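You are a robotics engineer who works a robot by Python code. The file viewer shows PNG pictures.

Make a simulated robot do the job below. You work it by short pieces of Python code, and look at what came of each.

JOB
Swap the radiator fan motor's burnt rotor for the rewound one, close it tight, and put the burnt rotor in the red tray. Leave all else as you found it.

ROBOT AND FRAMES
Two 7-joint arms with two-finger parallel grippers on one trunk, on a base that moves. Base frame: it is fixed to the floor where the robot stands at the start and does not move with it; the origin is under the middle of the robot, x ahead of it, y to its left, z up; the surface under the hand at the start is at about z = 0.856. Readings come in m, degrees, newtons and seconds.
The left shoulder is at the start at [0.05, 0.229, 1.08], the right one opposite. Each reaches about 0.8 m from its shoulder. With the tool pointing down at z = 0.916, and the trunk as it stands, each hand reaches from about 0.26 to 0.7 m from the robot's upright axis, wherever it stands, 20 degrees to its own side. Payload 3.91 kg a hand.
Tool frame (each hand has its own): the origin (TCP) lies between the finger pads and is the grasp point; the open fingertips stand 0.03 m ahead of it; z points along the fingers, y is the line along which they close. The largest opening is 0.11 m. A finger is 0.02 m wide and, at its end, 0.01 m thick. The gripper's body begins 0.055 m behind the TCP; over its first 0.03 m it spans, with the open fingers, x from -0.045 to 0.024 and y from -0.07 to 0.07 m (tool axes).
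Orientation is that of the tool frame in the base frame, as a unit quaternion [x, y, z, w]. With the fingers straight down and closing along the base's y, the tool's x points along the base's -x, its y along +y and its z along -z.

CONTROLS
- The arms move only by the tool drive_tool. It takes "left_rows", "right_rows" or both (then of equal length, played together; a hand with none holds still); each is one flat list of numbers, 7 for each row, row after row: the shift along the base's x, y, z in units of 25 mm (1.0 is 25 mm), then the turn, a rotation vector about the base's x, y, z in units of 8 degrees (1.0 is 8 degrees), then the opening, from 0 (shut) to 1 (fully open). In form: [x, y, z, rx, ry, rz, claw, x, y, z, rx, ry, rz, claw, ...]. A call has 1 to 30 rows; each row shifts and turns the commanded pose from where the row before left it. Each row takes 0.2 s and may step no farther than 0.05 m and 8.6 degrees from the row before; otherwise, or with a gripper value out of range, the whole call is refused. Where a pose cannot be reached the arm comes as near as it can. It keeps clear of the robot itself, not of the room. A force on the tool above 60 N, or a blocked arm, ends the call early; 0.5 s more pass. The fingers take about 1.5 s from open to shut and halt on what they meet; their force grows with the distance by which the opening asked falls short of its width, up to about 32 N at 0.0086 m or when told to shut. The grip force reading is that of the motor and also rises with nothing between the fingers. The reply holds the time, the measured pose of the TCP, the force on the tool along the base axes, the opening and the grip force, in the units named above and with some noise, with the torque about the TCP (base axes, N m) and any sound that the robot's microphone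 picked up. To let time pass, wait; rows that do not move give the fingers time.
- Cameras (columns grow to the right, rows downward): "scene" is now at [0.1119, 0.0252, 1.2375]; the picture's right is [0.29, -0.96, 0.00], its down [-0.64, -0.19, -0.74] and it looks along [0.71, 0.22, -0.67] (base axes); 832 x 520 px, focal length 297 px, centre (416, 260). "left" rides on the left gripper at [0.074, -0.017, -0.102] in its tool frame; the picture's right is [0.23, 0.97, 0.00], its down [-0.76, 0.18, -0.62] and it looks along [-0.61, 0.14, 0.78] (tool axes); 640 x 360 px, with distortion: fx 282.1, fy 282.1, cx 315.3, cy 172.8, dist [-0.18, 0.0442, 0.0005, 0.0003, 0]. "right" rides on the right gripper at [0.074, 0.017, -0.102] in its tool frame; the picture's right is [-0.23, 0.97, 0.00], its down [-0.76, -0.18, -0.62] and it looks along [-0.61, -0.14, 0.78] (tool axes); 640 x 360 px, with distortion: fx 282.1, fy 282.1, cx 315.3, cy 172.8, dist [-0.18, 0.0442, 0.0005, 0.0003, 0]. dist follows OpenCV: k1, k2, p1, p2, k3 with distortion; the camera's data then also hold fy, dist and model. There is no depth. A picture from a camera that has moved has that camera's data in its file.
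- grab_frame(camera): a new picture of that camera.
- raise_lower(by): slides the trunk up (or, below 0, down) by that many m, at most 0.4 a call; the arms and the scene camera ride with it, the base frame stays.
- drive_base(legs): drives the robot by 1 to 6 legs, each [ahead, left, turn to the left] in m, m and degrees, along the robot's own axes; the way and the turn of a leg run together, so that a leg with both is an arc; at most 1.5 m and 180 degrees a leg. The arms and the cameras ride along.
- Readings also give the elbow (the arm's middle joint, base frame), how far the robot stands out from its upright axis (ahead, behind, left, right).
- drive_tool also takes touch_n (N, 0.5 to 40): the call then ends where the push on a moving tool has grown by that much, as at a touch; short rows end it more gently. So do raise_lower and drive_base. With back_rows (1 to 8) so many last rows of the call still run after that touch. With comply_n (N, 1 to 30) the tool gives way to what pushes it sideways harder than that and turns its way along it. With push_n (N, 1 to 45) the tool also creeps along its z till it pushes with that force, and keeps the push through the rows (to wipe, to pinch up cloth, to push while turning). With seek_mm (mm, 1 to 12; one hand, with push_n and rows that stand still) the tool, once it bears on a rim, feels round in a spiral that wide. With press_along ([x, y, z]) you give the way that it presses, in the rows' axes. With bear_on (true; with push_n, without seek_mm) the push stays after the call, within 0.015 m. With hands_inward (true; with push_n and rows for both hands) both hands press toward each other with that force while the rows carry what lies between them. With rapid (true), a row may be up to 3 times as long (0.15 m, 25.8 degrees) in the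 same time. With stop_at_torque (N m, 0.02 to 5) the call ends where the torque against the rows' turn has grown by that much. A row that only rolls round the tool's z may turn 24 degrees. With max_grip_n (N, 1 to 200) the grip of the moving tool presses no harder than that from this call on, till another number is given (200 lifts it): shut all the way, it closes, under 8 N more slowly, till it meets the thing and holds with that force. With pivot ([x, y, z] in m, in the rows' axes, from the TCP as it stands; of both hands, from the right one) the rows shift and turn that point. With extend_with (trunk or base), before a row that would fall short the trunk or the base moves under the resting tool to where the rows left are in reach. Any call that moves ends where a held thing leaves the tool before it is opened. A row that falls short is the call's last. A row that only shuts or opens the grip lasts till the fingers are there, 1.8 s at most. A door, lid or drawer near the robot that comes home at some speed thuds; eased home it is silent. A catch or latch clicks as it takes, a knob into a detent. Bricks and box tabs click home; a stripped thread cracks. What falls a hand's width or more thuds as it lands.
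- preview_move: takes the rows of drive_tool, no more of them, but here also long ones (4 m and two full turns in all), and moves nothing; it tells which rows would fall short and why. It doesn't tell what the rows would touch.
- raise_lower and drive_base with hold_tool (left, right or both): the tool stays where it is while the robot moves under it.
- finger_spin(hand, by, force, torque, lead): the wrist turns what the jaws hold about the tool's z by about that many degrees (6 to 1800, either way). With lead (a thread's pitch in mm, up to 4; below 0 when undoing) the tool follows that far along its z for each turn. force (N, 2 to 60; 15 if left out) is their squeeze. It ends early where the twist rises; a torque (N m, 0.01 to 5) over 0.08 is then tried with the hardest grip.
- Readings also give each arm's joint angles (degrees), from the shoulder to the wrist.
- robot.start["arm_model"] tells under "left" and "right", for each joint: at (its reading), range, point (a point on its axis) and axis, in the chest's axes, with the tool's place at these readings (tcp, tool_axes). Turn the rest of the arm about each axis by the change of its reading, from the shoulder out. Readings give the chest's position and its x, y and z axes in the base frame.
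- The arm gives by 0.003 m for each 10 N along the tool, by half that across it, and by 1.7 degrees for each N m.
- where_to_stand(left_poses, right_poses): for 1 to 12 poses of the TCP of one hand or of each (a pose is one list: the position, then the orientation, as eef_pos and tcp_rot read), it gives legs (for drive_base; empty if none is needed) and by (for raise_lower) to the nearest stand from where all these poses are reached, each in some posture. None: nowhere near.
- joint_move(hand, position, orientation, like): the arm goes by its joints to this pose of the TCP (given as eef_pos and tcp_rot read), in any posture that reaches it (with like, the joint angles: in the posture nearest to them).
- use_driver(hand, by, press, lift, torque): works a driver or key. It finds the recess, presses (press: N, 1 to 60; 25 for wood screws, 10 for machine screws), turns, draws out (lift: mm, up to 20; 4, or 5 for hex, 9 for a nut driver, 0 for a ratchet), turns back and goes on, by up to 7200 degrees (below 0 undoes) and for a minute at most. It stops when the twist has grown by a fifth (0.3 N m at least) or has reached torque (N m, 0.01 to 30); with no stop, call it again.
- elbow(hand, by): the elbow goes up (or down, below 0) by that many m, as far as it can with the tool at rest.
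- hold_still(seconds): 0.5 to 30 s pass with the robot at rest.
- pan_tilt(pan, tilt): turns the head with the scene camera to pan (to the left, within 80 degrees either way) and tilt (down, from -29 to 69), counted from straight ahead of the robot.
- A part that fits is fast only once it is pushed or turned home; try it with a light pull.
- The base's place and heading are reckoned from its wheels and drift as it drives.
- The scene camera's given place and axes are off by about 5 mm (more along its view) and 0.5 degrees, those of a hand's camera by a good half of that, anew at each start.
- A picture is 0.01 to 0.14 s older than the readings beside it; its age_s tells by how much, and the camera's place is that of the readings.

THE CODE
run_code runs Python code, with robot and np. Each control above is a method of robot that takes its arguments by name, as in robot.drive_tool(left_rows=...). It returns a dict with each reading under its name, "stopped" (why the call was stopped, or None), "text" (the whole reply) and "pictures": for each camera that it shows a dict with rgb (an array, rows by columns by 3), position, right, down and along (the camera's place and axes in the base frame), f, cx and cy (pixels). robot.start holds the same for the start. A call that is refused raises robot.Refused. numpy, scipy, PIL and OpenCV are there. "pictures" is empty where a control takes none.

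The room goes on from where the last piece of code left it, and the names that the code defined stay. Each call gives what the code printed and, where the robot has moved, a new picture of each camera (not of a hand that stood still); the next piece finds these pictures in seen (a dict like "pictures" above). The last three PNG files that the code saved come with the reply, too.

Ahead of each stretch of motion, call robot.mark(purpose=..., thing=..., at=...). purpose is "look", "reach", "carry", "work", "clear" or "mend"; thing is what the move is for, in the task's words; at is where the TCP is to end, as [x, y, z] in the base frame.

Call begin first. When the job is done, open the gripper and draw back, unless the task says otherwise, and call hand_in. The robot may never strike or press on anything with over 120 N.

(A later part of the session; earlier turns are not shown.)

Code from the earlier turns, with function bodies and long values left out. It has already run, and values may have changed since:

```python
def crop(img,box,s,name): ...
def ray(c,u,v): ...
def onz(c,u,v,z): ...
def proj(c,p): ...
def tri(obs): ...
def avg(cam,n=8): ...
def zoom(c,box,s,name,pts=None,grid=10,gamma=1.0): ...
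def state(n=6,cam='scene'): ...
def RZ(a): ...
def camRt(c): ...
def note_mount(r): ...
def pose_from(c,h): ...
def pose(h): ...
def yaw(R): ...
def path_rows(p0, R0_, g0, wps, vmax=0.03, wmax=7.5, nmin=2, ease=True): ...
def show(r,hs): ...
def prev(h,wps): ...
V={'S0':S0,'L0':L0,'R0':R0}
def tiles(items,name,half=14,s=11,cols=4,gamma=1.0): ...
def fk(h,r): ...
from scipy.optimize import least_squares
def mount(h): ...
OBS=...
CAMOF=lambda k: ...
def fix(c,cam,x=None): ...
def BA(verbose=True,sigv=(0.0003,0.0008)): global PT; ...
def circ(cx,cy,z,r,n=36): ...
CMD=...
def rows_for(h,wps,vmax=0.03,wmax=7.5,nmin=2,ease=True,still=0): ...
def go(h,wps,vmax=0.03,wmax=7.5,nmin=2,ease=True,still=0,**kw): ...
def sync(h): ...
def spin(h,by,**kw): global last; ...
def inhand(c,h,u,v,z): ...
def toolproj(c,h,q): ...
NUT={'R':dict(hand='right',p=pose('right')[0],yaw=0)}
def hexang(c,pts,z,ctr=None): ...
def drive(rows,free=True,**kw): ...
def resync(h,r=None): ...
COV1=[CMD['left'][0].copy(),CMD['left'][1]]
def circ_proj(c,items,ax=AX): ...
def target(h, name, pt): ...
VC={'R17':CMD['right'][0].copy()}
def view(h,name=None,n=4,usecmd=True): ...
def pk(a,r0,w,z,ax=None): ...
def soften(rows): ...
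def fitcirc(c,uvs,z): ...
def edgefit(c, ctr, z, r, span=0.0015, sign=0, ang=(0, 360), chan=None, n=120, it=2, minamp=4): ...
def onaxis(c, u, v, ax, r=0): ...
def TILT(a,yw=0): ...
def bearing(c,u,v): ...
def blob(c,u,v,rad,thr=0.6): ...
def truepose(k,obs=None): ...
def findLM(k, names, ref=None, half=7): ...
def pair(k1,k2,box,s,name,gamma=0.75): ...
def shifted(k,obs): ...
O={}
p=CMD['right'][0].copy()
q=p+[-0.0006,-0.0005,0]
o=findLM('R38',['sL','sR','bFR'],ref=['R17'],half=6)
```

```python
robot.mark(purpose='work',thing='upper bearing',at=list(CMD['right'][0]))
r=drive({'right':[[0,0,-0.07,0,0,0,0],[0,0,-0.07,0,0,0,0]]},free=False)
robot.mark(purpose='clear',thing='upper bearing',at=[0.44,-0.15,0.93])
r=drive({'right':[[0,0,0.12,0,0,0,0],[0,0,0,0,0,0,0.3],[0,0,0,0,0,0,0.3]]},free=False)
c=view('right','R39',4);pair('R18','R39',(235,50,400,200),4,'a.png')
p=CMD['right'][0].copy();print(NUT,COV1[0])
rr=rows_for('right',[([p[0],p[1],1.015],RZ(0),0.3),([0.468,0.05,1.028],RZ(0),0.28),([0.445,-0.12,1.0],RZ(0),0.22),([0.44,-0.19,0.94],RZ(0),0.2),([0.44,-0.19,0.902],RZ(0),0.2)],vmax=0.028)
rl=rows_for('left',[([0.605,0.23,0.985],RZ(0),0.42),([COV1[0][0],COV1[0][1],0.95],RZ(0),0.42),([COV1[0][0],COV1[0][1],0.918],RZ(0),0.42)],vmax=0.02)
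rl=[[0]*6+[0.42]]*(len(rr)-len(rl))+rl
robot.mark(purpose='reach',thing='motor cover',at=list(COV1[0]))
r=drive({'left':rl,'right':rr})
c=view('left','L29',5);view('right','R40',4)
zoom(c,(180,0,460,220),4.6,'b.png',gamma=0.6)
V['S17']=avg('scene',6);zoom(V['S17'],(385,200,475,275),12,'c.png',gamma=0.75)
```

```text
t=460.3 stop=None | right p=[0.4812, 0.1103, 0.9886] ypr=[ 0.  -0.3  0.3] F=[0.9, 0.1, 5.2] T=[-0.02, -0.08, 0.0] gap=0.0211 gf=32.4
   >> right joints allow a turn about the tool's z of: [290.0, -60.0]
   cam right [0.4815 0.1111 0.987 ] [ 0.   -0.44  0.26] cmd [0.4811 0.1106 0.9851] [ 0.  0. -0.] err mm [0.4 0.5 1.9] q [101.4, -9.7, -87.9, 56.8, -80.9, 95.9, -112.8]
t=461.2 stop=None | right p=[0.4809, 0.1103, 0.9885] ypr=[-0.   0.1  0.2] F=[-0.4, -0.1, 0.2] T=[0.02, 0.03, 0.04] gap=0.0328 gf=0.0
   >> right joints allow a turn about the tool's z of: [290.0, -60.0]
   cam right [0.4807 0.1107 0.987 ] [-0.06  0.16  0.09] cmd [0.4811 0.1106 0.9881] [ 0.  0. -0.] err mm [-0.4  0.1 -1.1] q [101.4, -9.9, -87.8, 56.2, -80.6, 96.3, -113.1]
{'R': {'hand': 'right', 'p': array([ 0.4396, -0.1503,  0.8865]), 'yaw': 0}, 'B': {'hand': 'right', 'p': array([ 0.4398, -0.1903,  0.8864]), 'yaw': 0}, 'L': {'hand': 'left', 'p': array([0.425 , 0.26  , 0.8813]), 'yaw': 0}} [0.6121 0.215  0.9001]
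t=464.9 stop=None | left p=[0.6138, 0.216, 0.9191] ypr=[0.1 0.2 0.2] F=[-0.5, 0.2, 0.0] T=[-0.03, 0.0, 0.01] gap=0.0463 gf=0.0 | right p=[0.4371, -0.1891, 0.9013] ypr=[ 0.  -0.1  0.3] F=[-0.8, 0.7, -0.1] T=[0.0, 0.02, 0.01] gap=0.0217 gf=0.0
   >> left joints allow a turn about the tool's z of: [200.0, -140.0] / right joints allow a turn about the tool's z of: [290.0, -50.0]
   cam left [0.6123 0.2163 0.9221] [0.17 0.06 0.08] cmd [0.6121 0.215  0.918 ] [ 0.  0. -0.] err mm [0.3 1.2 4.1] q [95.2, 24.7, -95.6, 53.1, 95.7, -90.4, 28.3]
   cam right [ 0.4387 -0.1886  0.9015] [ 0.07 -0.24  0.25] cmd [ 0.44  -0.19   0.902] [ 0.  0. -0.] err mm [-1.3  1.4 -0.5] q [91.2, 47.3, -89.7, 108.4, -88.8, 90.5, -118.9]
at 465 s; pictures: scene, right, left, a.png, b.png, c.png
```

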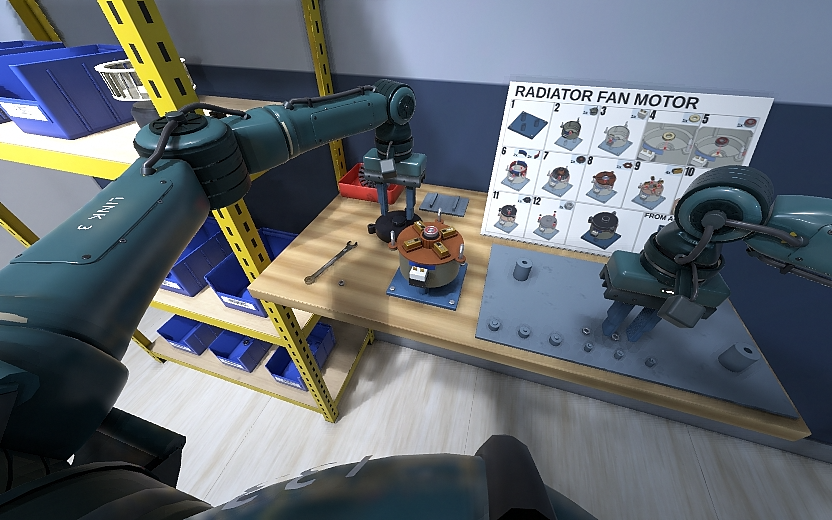

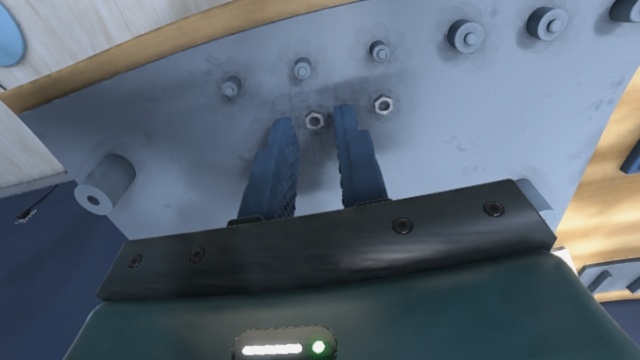

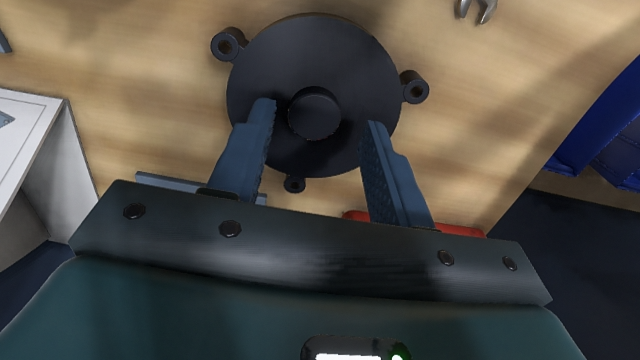

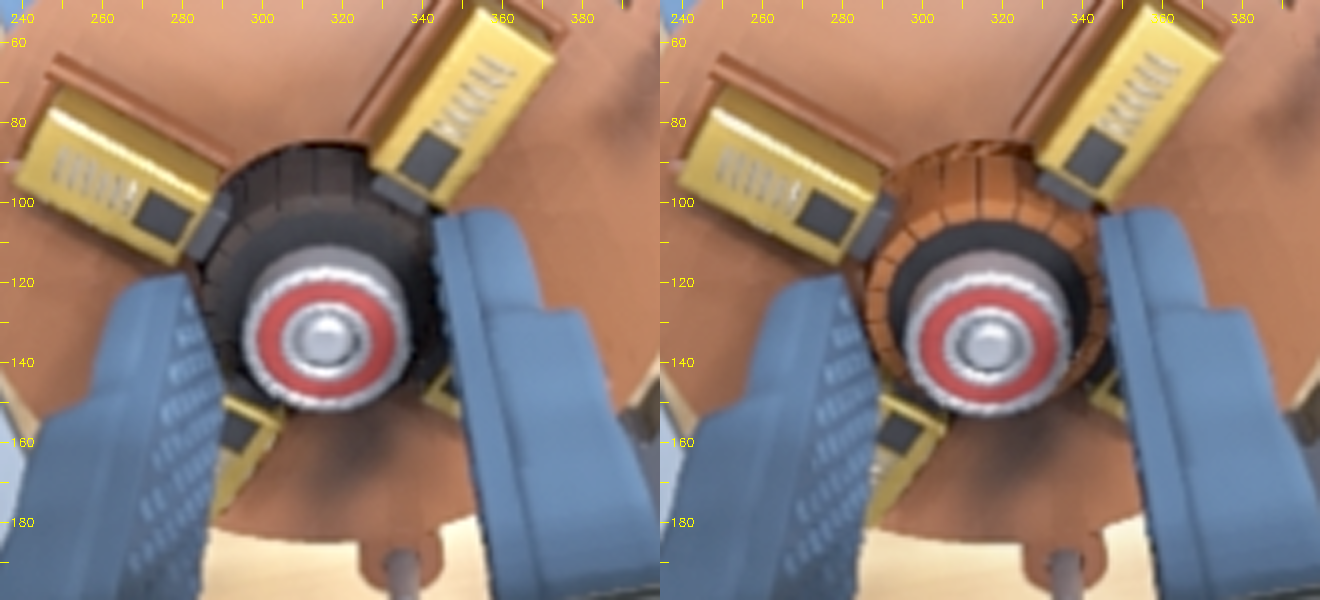

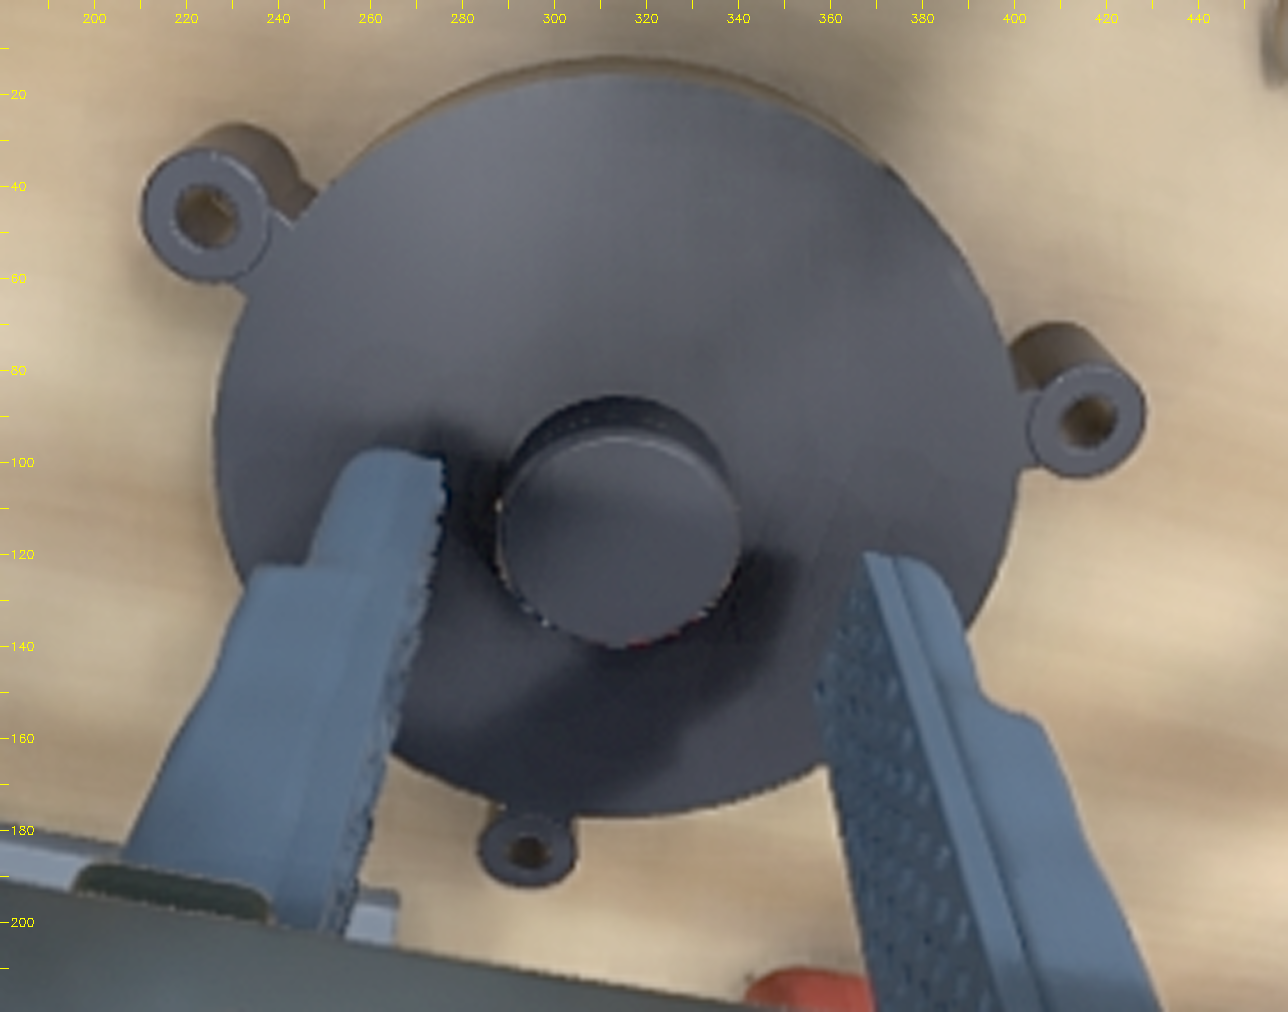

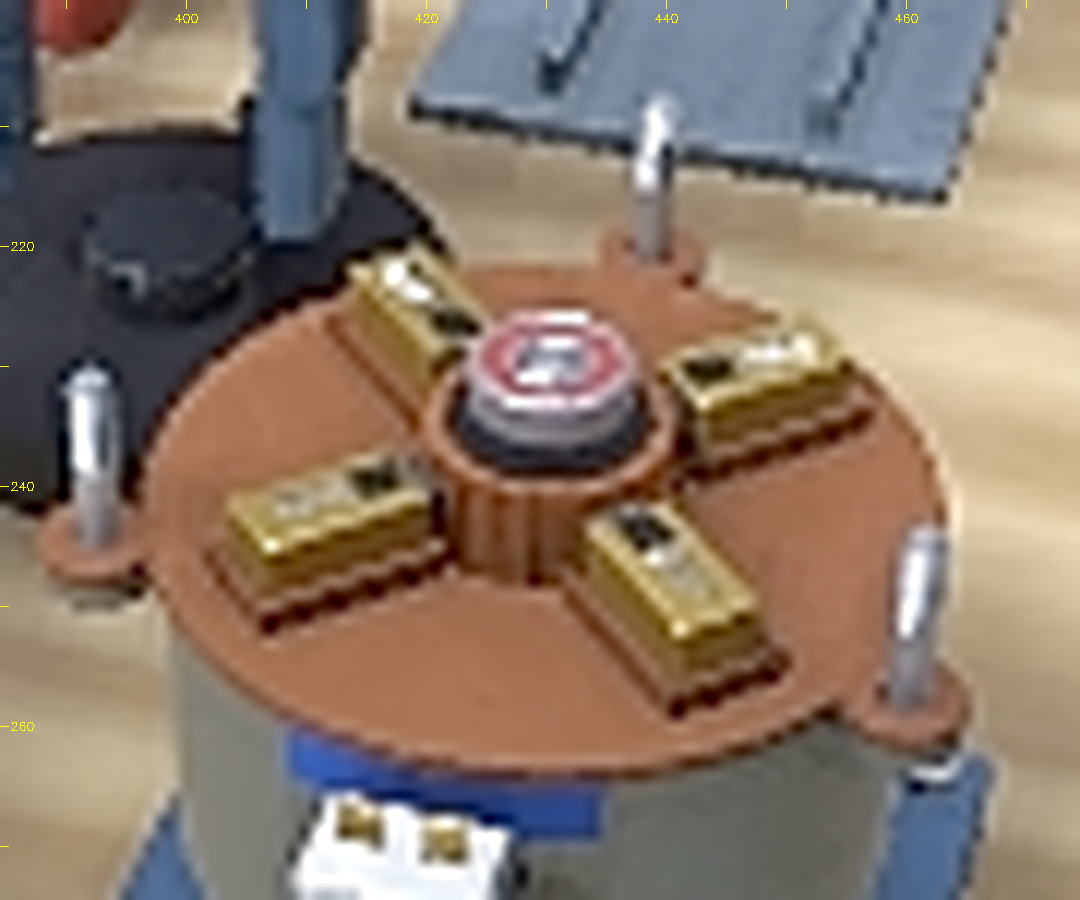

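```python
def darkblob(c,u,v,rad):
    d=dict(c);d['rgb']=255-np.repeat(c['rgb'][:,:,2:3],3,2);return blob(d,u,v,rad)
H={}
for k,(a,b) in dict(L11=((218,55),(431.7,104.8)),L12=((218,55),(431.7,104.8)),L29=((224.2,46.5),(416,91.2)),L10=((218,55),(431.7,104.8))).items():
    H[k]=[darkblob(V[k],*a,11),darkblob(V[k],*b,9)];print(k,H[k])
def relshift(kref,uvref,k,uv,zt):
    h=CAMOF(k);c0=fix(V[kref],h);p0,R0=pose_from(V[kref],h);Q=[onz(c0,u,v,p0[2]-zt) for u,v in uvref]
    c=fix(V[k],h);p,R=pose_from(V[k],h)
    def f(t):
        d=dict(c);d['position']=c['position']+t
        return np.r_[(np.atleast_2d(proj(d,Q))-np.array(uv)).ravel()/0.25,t/0.003]
    s=least_squares(f,np.zeros(3),x_scale=0.001);print('res',np.round(s.fun[:-3]*0.25,2))
    return p0-(p+s.x)
d=relshift('L12',H['L12'],'L29',H['L29'],0.032);print(d,VC['L29']+d)
tg=VC['L29']+d
r=go('left',[([tg[0],tg[1],tg[2]+0.008],RZ(0),0.4),(tg,RZ(0),0.36)],vmax=0.006,touch_n=4)
c=view('left','L30',4)
H['L30']=[darkblob(c,218,55,11),darkblob(c,431.7,104.8,9)];print(H['L30'],relshift('L12',H['L12'],'L30',H['L30'],0.032))
zoom(c,(180,0,460,220),4,'b.png',gamma=0.6,pts=H['L12'])
```

```text
L11 [(np.float64(217.95), np.float64(54.98)), (np.float64(432.01), np.float64(105.13))]
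L12 [(np.float64(217.94), np.float64(55.06)), (np.float64(431.98), np.float64(105.2))]
L29 [(np.float64(224.46), np.float64(46.47)), (np.float64(416.25), np.float64(91.19))]
L10 [(np.float64(217.8), np.float64(55.24)), (np.float64(431.85), np.float64(105.35))]
res [-0.01  0.06  0.02 -0.07]
[ 0.0012 -0.0021 -0.0198] [0.6135 0.2132 0.8989]
t=466.7 stop=None | left p=[0.6129, 0.2138, 0.8997] ypr=[0.1 0.2 0.2] F=[-0.1, 0.3, -0.4] T=[0.0, -0.03, 0.0] gap=0.0402 gf=0.0
   >> left joints allow a turn about the tool's z of: [200.0, -140.0]
   cam left [0.613  0.2123 0.9013] [0.24 0.11 0.12] cmd [0.6135 0.2132 0.8989] [ 0.  0. -0.] err mm [-0.5 -0.9  2.4] q [93.2, 24.1, -95.5, 52.6, 94.8, -88.7, 28.4]
res [-0.   -0.01  0.    0.01]
[(np.float64(220.31), np.float64(54.69)), (np.float64(433.38), np.float64(104.45))] [-0.0003  0.0011 -0.0006]
at 467 s; pictures: scene, left, b.png
```

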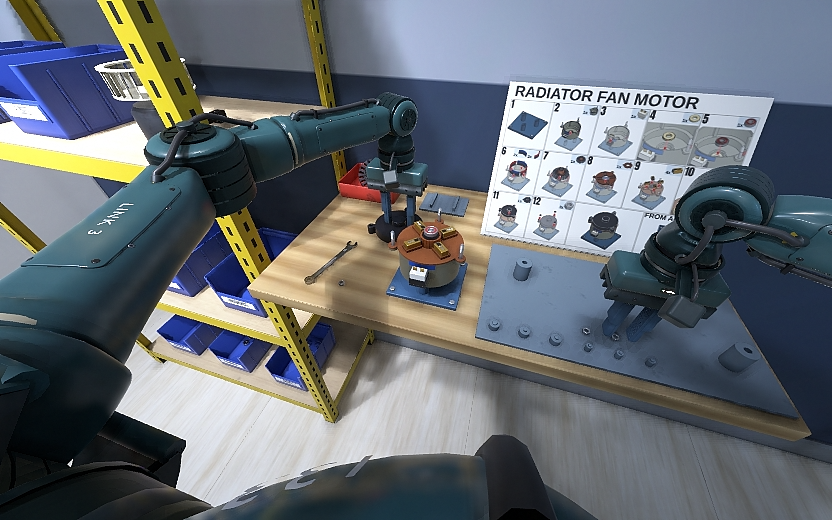

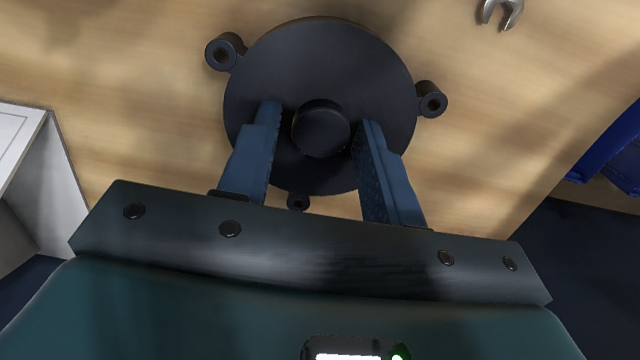

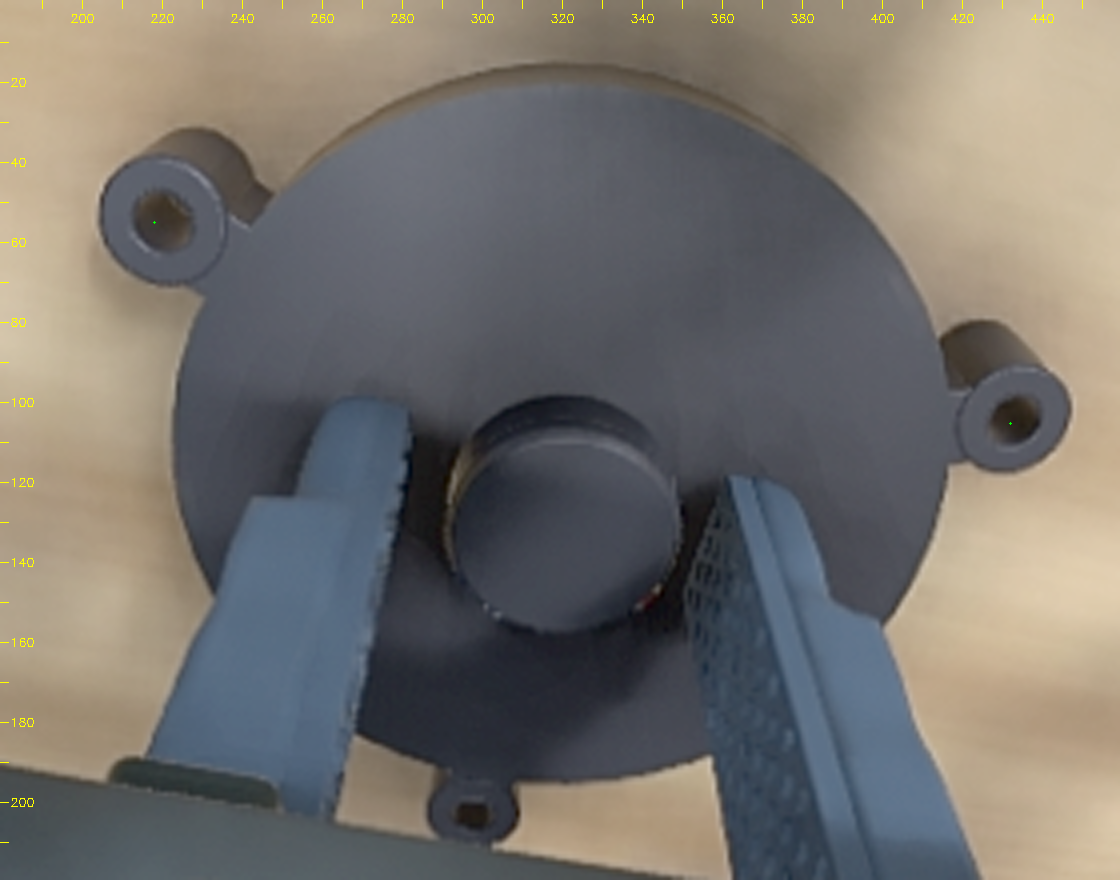

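```python
r=drive({'left':[[-0.008,0.036,-0.012,0,0,0,0.33],[0]*7,[0]*7]},free=False)
p=CMD['left'][0].copy()
robot.mark(purpose='carry',thing='motor cover',at=[0.4821,0.1104,0.991])
r=go('left',[([p[0],p[1],0.97],RZ(0),0),([0.605,0.21,1.02],RZ(0),0),([0.55,0.165,1.045],RZ(0),0),([0.486,0.113,1.044],RZ(0),0),([0.4826,0.1100,1.038],RZ(0),0),([0.4826,0.1100,1.025],RZ(0),0)],vmax=0.024)
c=view('left','L31',6)
pair('L10','L31',(190,0,460,130),5,'a.png',gamma=0.6)
H['L31']=[darkblob(c,218,55,11),darkblob(c,431.7,104.8,9)];print(H['L31'],H['L10'])
print(blob(V['L10'],387,18,7),blob(V['L31'],387,18,7))
V['S18']=avg('scene',6);pair('S4','S18',(380,195,475,275),7,'b.png',gamma=0.6)
```

```text
t=467.7 stop=None | left p=[0.6135, 0.2151, 0.8987] ypr=[0.1 0.2 0.2] F=[0.7, -1.2, 2.1] T=[-0.03, -0.04, 0.01] gap=0.0295 gf=31.9
   >> left joints allow a turn about the tool's z of: [200.0, -140.0]
   cam left [0.6134 0.2136 0.9009] [ 0.16  0.08 -0.07] cmd [0.6132 0.2141 0.8989] [ 0.  0. -0.] err mm [ 0.2 -0.5  2. ] q [93.1, 24.4, -95.5, 52.9, 94.8, -88.6, 28.4]
t=470.9 stop=None | left p=[0.4809, 0.1115, 1.0242] ypr=[0.1 0.3 0.2] F=[0.8, -0.1, -2.3] T=[-0.05, -0.01, 0.01] gap=0.0295 gf=32.3
   >> left joints allow a turn about the tool's z of: [230.0, -130.0]
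   cam left [0.4805 0.1114 1.0265] [0.18 0.25 0.05] cmd [0.4826 0.11   1.025 ] [ 0.  0. -0.] err mm [-2.1  1.4  1.5] q [107.7, 28.3, -90.4, 87.6, 105.4, -98.8, 60.5]
[(np.float64(217.88), np.float64(55.39)), (np.float64(431.4), np.float64(104.89))] [(np.float64(217.8), np.float64(55.24)), (np.float64(431.85), np.float64(105.35))]
(np.float64(387.55), np.float64(18.19)) (np.float64(386.43), np.float64(19.53))
at 471 s; pictures: scene, left, a.png, b.png
```

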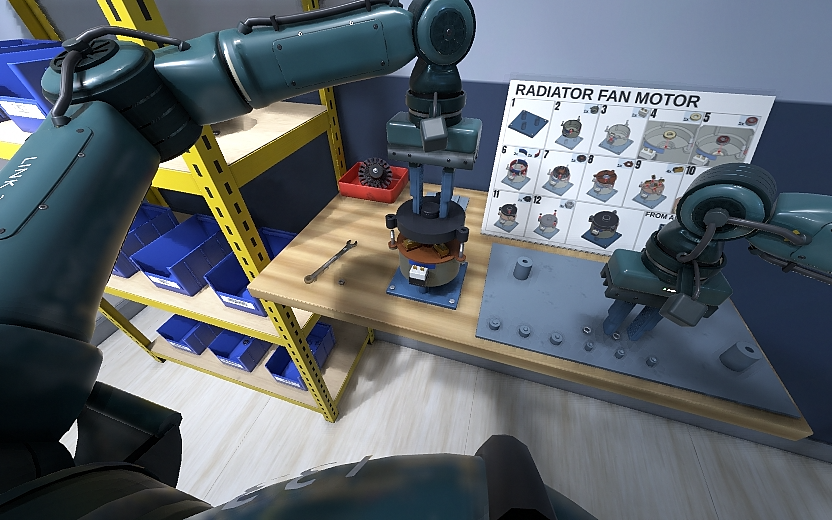

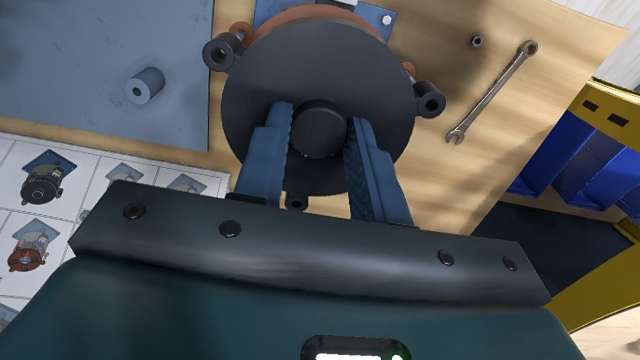

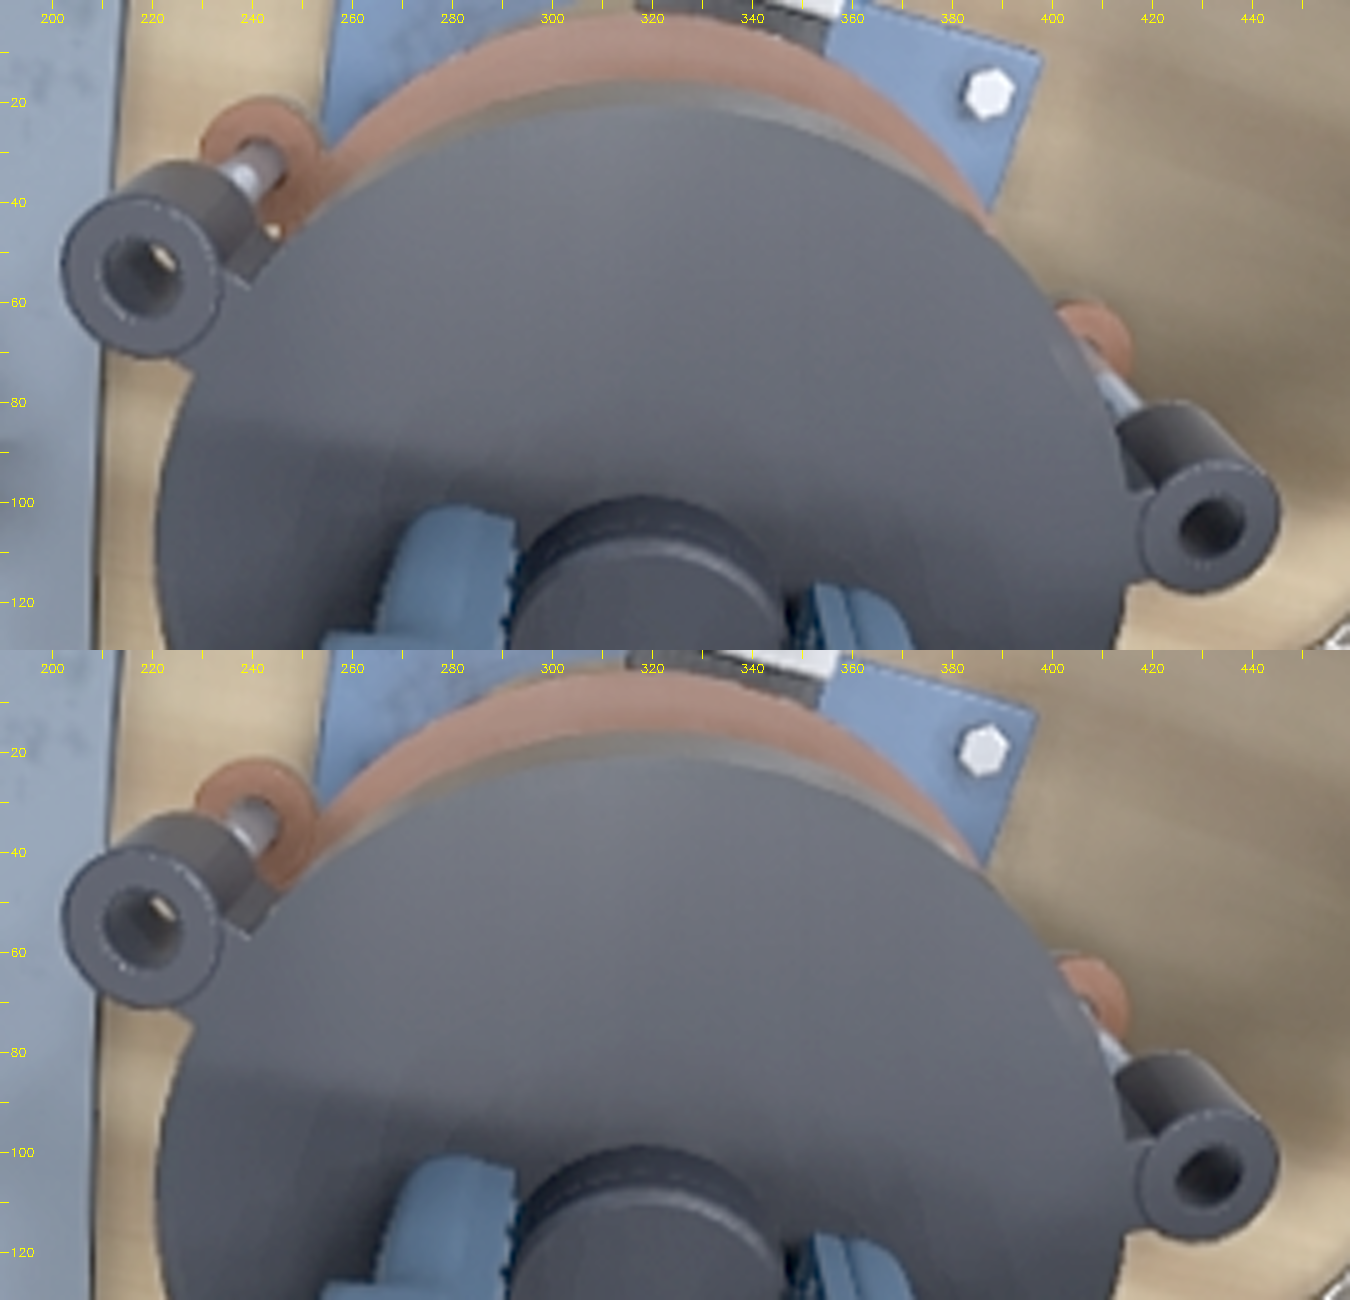

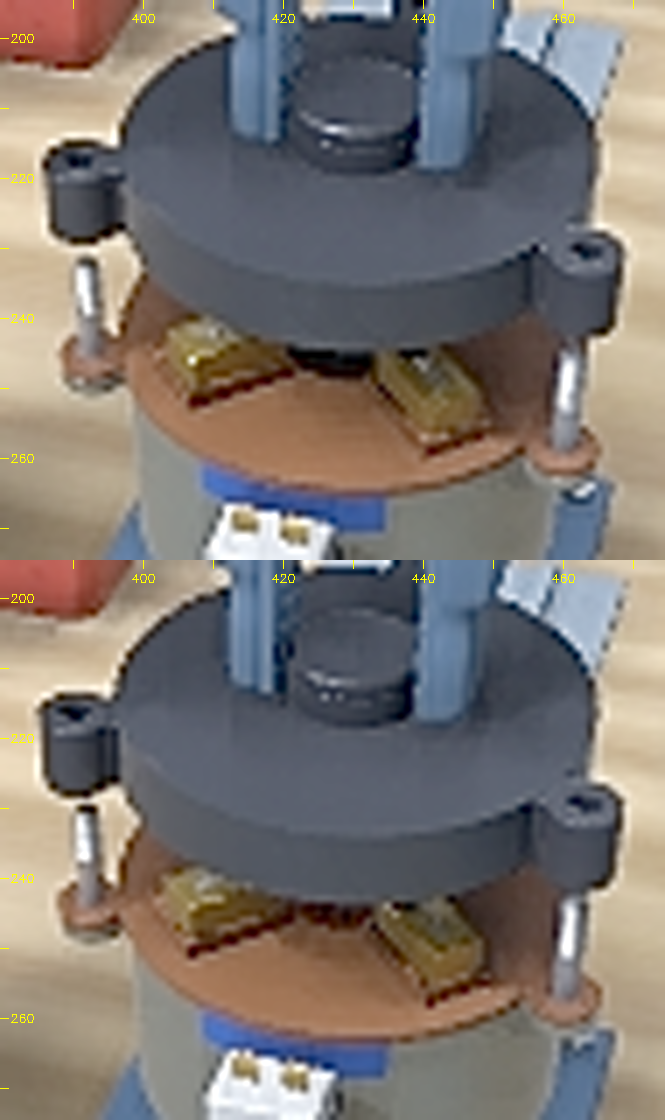

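```python
O['L9']=dict(sR=blob(V['L9'],216.3,55.3,6),sL=blob(V['L9'],431.6,104.3,5.5),bFL=blob(V['L9'],394.5,23.5,8))
O['L8']=findLM('L8',['sR','sL','bFL'],ref=['L7'],half=6)
for k in('L8','L9'): print(k,truepose(k,O[k])[0],np.round(yaw(truepose(k,O[k])[1]),2))
c9,p9,R9=shifted('L9',O['L9'])
def addLM(k,c,name,uv,z): PT[name]=onz(c,*uv,z);OBS.setdefault(k,{})[name]=uv
PT_keep=dict(PT)
addLM('L9',c9,'nutL',(491,47),0.856);addLM('L9',c9,'ring',(547,55),0.856);addLM('L9',c9,'jaw',(465,148),0.855);addLM('L9',c9,'bdc',(201,163.5),0.856)
OBS['L9'].update(O['L9'])
for k in('L10','L31'):
    O[k]=findLM(k,['bFL','nutL','ring','jaw','bdc'],ref=['L9'],half=9);p,R=truepose(k,O[k]);print(k,p,np.round(yaw(R),2),'cover bottom',p+R.apply([0,0,0.05]))
print('L9 cover bottom',p9+R9.apply([0,0,0.05]))
```

```text
sR (np.float64(213.15), np.float64(61.45)) from L7 score 0.99
   sL (np.float64(438.83), np.float64(113.31)) from L7 score 0.88
   bFL (np.float64(398.77), np.float64(25.94)) from L7 score 0.99
L8 [0.4828 0.1098 0.9899] [ 0.31  0.19 -0.08]
L9 [0.4832 0.1107 0.9988] [ 0.22  0.26 -0.05]
   bFL (np.float64(387.57), np.float64(18.19)) from L9 score 0.97
   nutL (np.float64(476.78), np.float64(39.51)) from L9 score 0.96
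   ring (np.float64(529.51), np.float64(47.18)) from L9 score 0.97
   jaw (np.float64(455.42), np.float64(134.72)) from L9 score 0.95
   bdc (np.float64(208.25), np.float64(149.6)) from L9 score 0.96
L10 [0.4834 0.1106 1.0261] [ 0.36  0.19 -0.03] cover bottom [0.4832 0.1105 0.9761]
   bFL (np.float64(386.46), np.float64(19.61)) from L9 score 0.95
   nutL (np.float64(475.82), np.float64(40.66)) from L9 score 0.87
   ring (np.float64(528.61), np.float64(48.09)) from L9 score 0.97
   jaw (np.float64(454.6), np.float64(135.78)) from L9 score 0.92
   bdc (np.float64(207.7), np.float64(151.35)) from L9 score 0.97
L31 [0.4818 0.111  1.0252] [0.18 0.25 0.05] cover bottom [0.4816 0.1111 0.9752]
L9 cover bottom [0.483  0.1106 0.9488]
at 471 s; pictures: none, as the robot has not moved
```

```python
p=CMD['left'][0].copy();q=p+[0.0013,-0.0008,0]
r=go('left',[([q[0],q[1],p[2]-0.004],RZ(0),0),([q[0],q[1],0.985],RZ(0),0)],vmax=0.0025,ease=False,free=False,touch_n=5)
c=view('left','L32',6)
o=findLM('L32',['sR','sL','bFL','ring','jaw','bdc'],ref=['L9','L7'],half=6);print(truepose('L32',o)[0])
pair('L8','L32',(190,0,460,130),5,'a.png',gamma=0.6)
V['S19']=avg('scene',6);zoom(V['S19'],(380,200,475,285),10,'b.png',gamma=0.7)
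```

```text
t=474.9 stop=stopped in row 17 (left hand): the force on the tool changed by as much as was asked; the commanded pose now lies on the row's line, as far along as the tool got | left p=[0.4826, 0.1107, 0.9895] ypr=[0.1 0.2 0.2] F=[-0.3, 0.0, 0.7] T=[-0.03, 0.0, -0.01] gap=0.0295 gf=32.0
   >> left joints allow a turn about the tool's z of: [230.0, -110.0] / stopped in row 17 (left hand): the force on the tool changed by as much as was asked; the commanded pose now lies on the row's line, as far along as the tool got
   cam left [0.4837 0.1102 0.9917] [0.23 0.13 0.02] cmd [0.4836 0.1094 0.9918] [ 0.  0. -0.] err mm [ 0.1  0.8 -0. ] q [104.1, 29.0, -91.5, 89.7, 102.4, -95.6, 61.3]
   sR (np.float64(212.89), np.float64(59.72)) from L9 score 0.92
   sL (np.float64(438.25), np.float64(110.16)) from L9 score 0.62
   bFL (np.float64(398.33), np.float64(24.61)) from L9 score 0.99
   ring (np.float64(553.16), np.float64(56.91)) from L9 score 0.98
   jaw (np.float64(468.75), np.float64(151.19)) from L9 score 0.91
   bdc (np.float64(199.19), np.float64(167.8)) from L9 score 0.96
[0.4834 0.1101 0.9909]
at 475 s; pictures: scene, left, a.png, b.png
```

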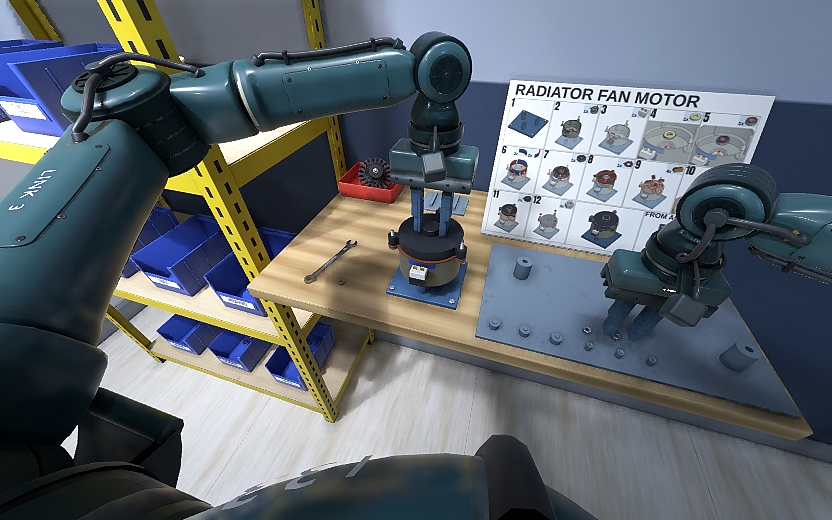

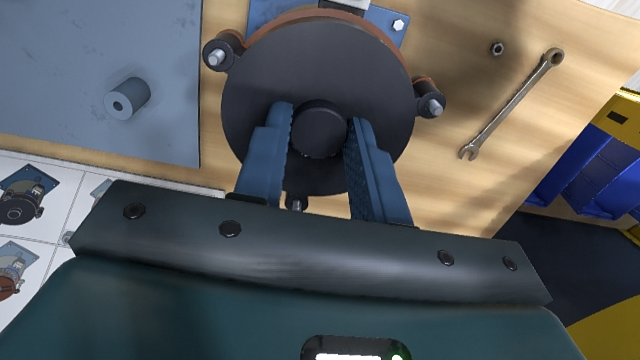

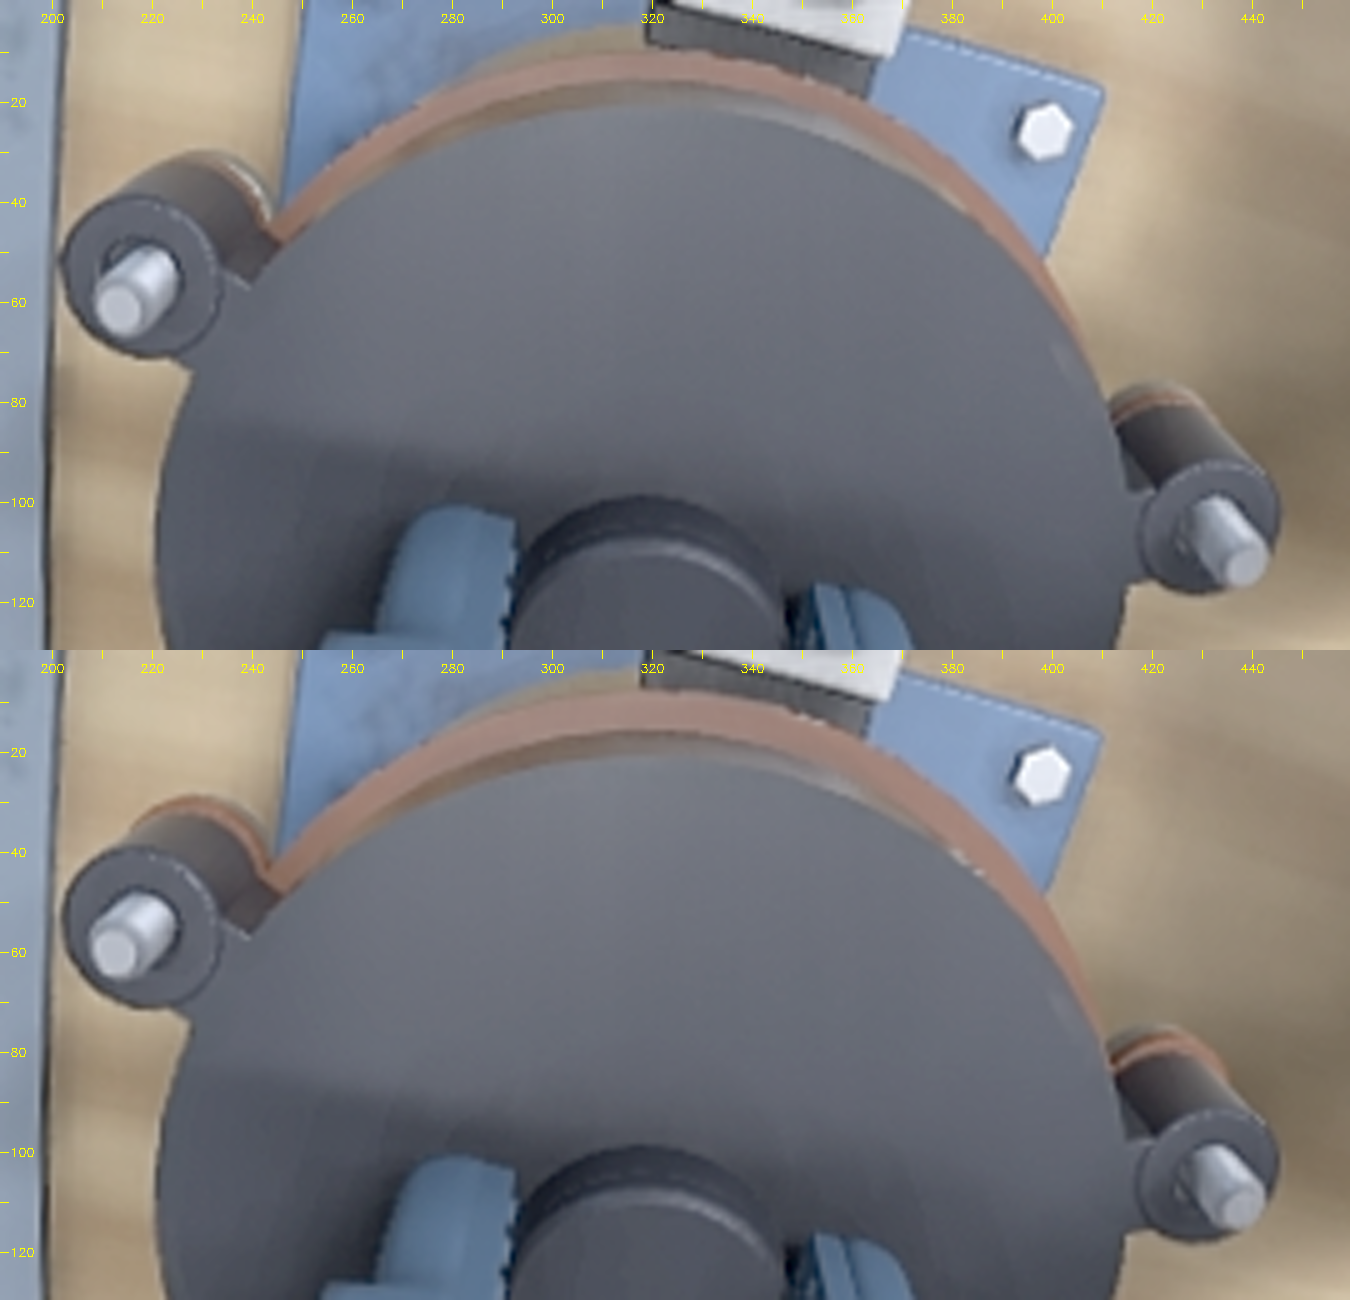

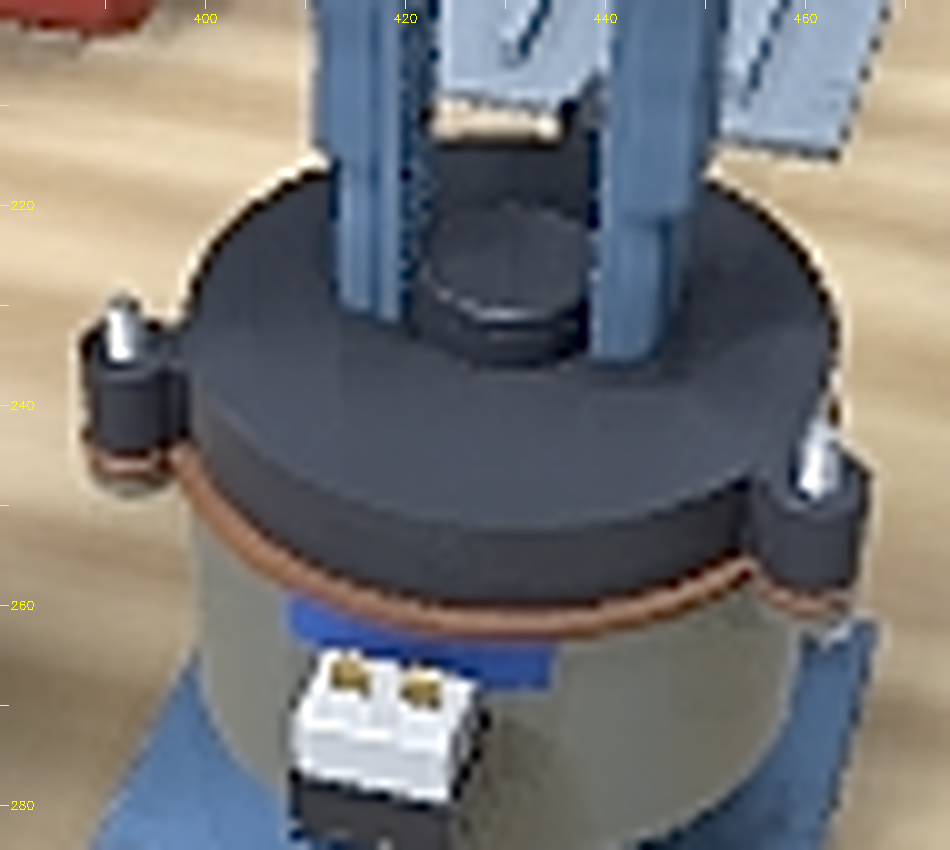

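```python
robot.mark(purpose='work',thing='motor cover',at=list(CMD['left'][0]))
p=CMD['left'][0].copy()
r=go('left',[(p+[-0.0003,0,-0.005],None,0)],vmax=0.0015,ease=False,free=False,still=2)
c=view('left','L33',6)
o=findLM('L33',['sR','sL','bFL','ring','jaw','bdc'],ref=['L9','L7'],half=6);print(truepose('L33',o)[0])
o8=findLM('L8',['sR','sL','bFL','ring','jaw','bdc'],ref=['L9','L7'],half=6);print(truepose('L8',o8)[0])
pair('L8','L33',(190,20,250,80),11,'a.png',gamma=0.6);pair('L8','L33',(395,70,455,130),11,'b.png',gamma=0.6)
```

```text
t=476.2 stop=None | left p=[0.4825, 0.1107, 0.9895] ypr=[ 0.2 -0.1  0.1] F=[2.5, 2.0, 10.6] T=[0.09, -0.03, -0.04] gap=0.0295 gf=32.3
   >> left joints allow a turn about the tool's z of: [230.0, -110.0]
   cam left [0.4823 0.1092 0.9927] [ 0.17 -0.12 -0.01] cmd [0.4833 0.1094 0.9868] [ 0.  0. -0.] err mm [-1.  -0.2  5.9] q [104.0, 29.1, -91.4, 89.9, 102.1, -95.5, 61.4]
   sR (np.float64(212.79), np.float64(59.99)) from L9 score 0.92
   sL (np.float64(438.35), np.float64(110.45)) from L9 score 0.56
   bFL (np.float64(398.63), np.float64(24.01)) from L9 score 0.99
   ring (np.float64(553.89), np.float64(56.46)) from L9 score 0.98
   jaw (np.float64(468.89), np.float64(150.88)) from L9 score 0.90
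   bdc (np.float64(199.36), np.float64(166.76)) from L9 score 0.96
[0.4832 0.1101 0.9909]
   sR (np.float64(213.82), np.float64(61.12)) from L9 score 0.91
   sL (np.float64(438.99), np.float64(111.98)) from L9 score 0.65
   bFL (np.float64(398.94), np.float64(25.94)) from L9 score 0.99
   ring (np.float64(553.57), np.float64(57.96)) from L9 score 0.97
   jaw (np.float64(469.08), np.float64(152.25)) from L9 score 0.89
   bdc (np.float64(199.64), np.float64(168.16)) from L9 score 0.95
[0.4829 0.1096 0.9907]
at 476 s; pictures: scene, a.png, b.png
```

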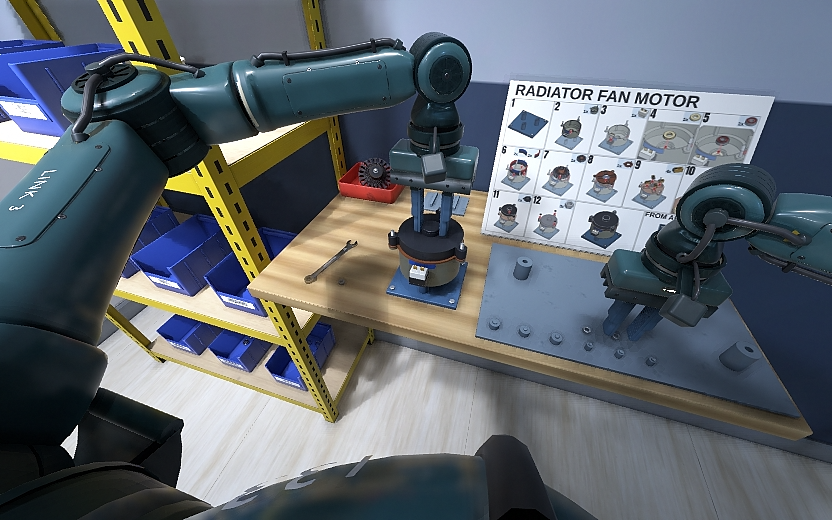

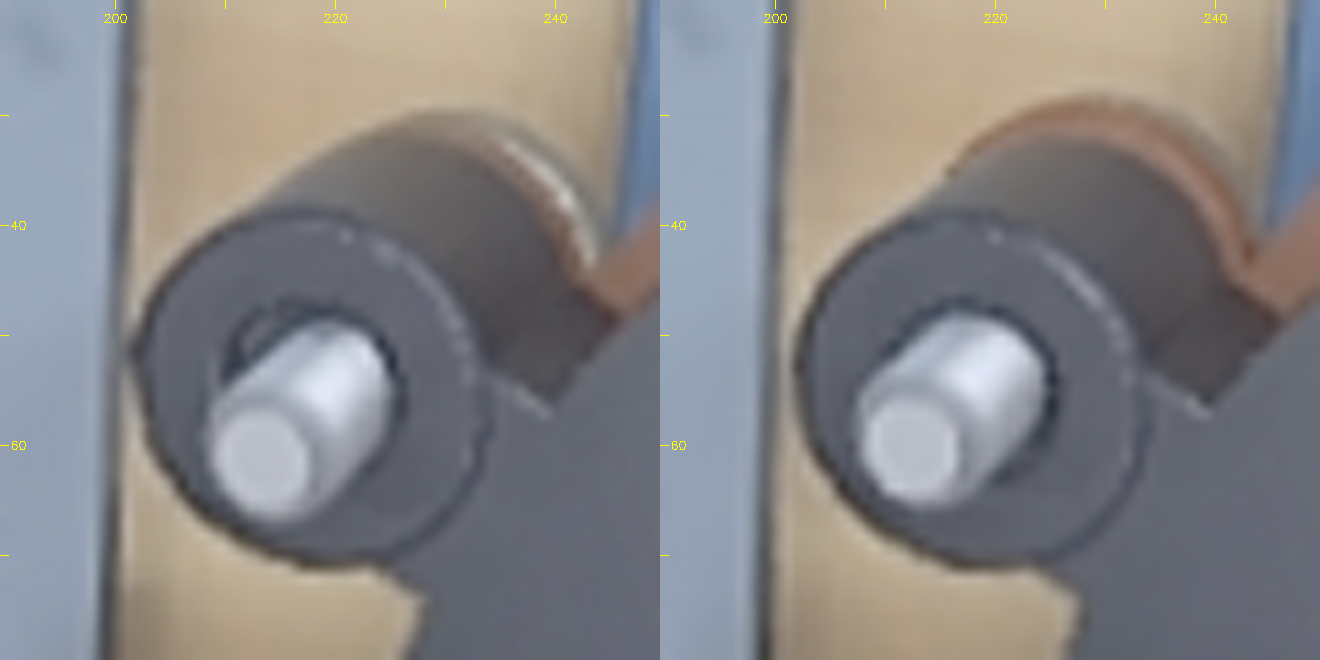

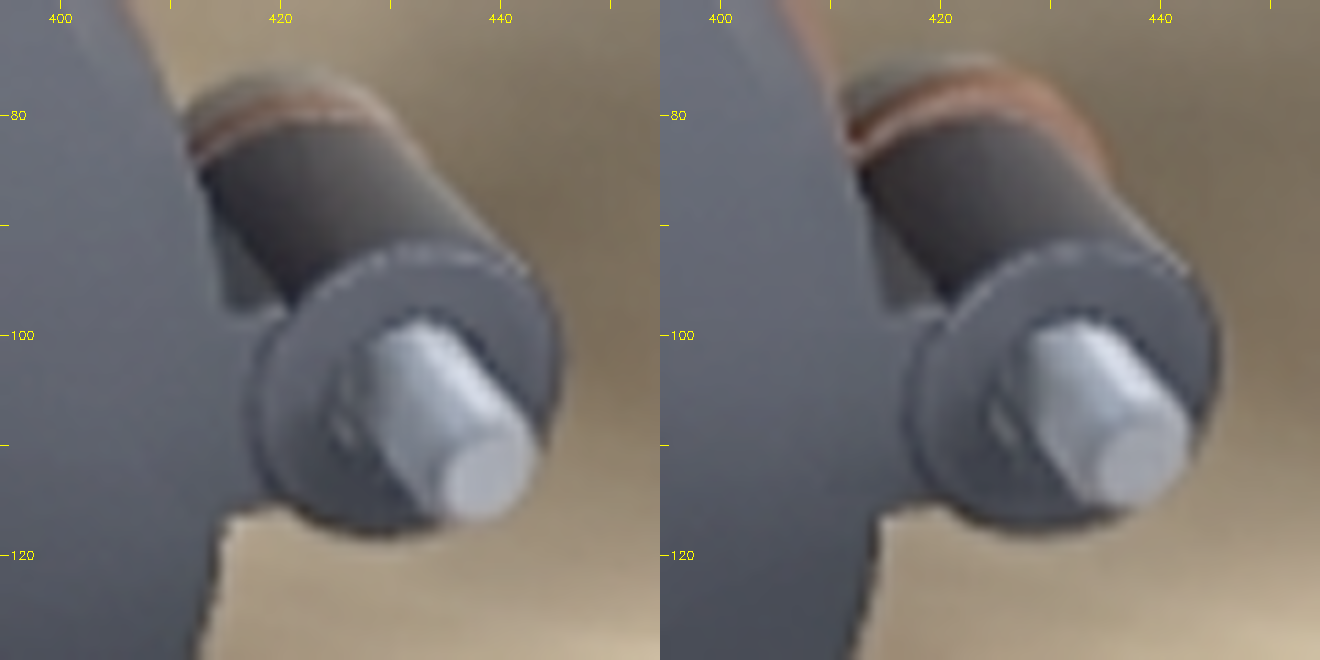

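```python
robot.mark(purpose='clear',thing='motor cover',at=[0.4825,0.11,1.02])
r=drive({'left':[[0,0,0.16,0,0,0,0],[0,0,0,0,0,0,0.42],[0,0,0,0,0,0,0.42]]},free=False)
c=view('left','L34',4)
def ringblob(c,u,v,rad=6.5):
    # centre of a nut's top face: centroid of its bright ring
    return blob(c,u,v,rad)
c=fix(V['R40'],'right');zoom(c,(290,90,400,140),10,'a.png',gamma=0.8)
print(ringblob(c,315,120.5,12),ringblob(c,384,104,12))
```

```text
t=477.1 stop=None | left p=[0.4819, 0.1102, 0.9884] ypr=[0.2 0.  0.1] F=[-0.5, 0.3, 1.0] T=[0.02, -0.02, -0.01] gap=0.0466 gf=0.0
   >> left joints allow a turn about the tool's z of: [230.0, -110.0]
   cam left [0.4817 0.1088 0.9897] [ 0.21 -0.   -0.04] cmd [0.4833 0.1094 0.9908] [ 0.  0. -0.] err mm [-1.5 -0.6 -1.1] q [103.9, 29.1, -91.4, 90.0, 102.2, -95.5, 61.5]
(np.float64(311.83), np.float64(117.1)) (np.float64(387.07), np.float64(106.15))
at 477 s; pictures: scene, left, a.png
```

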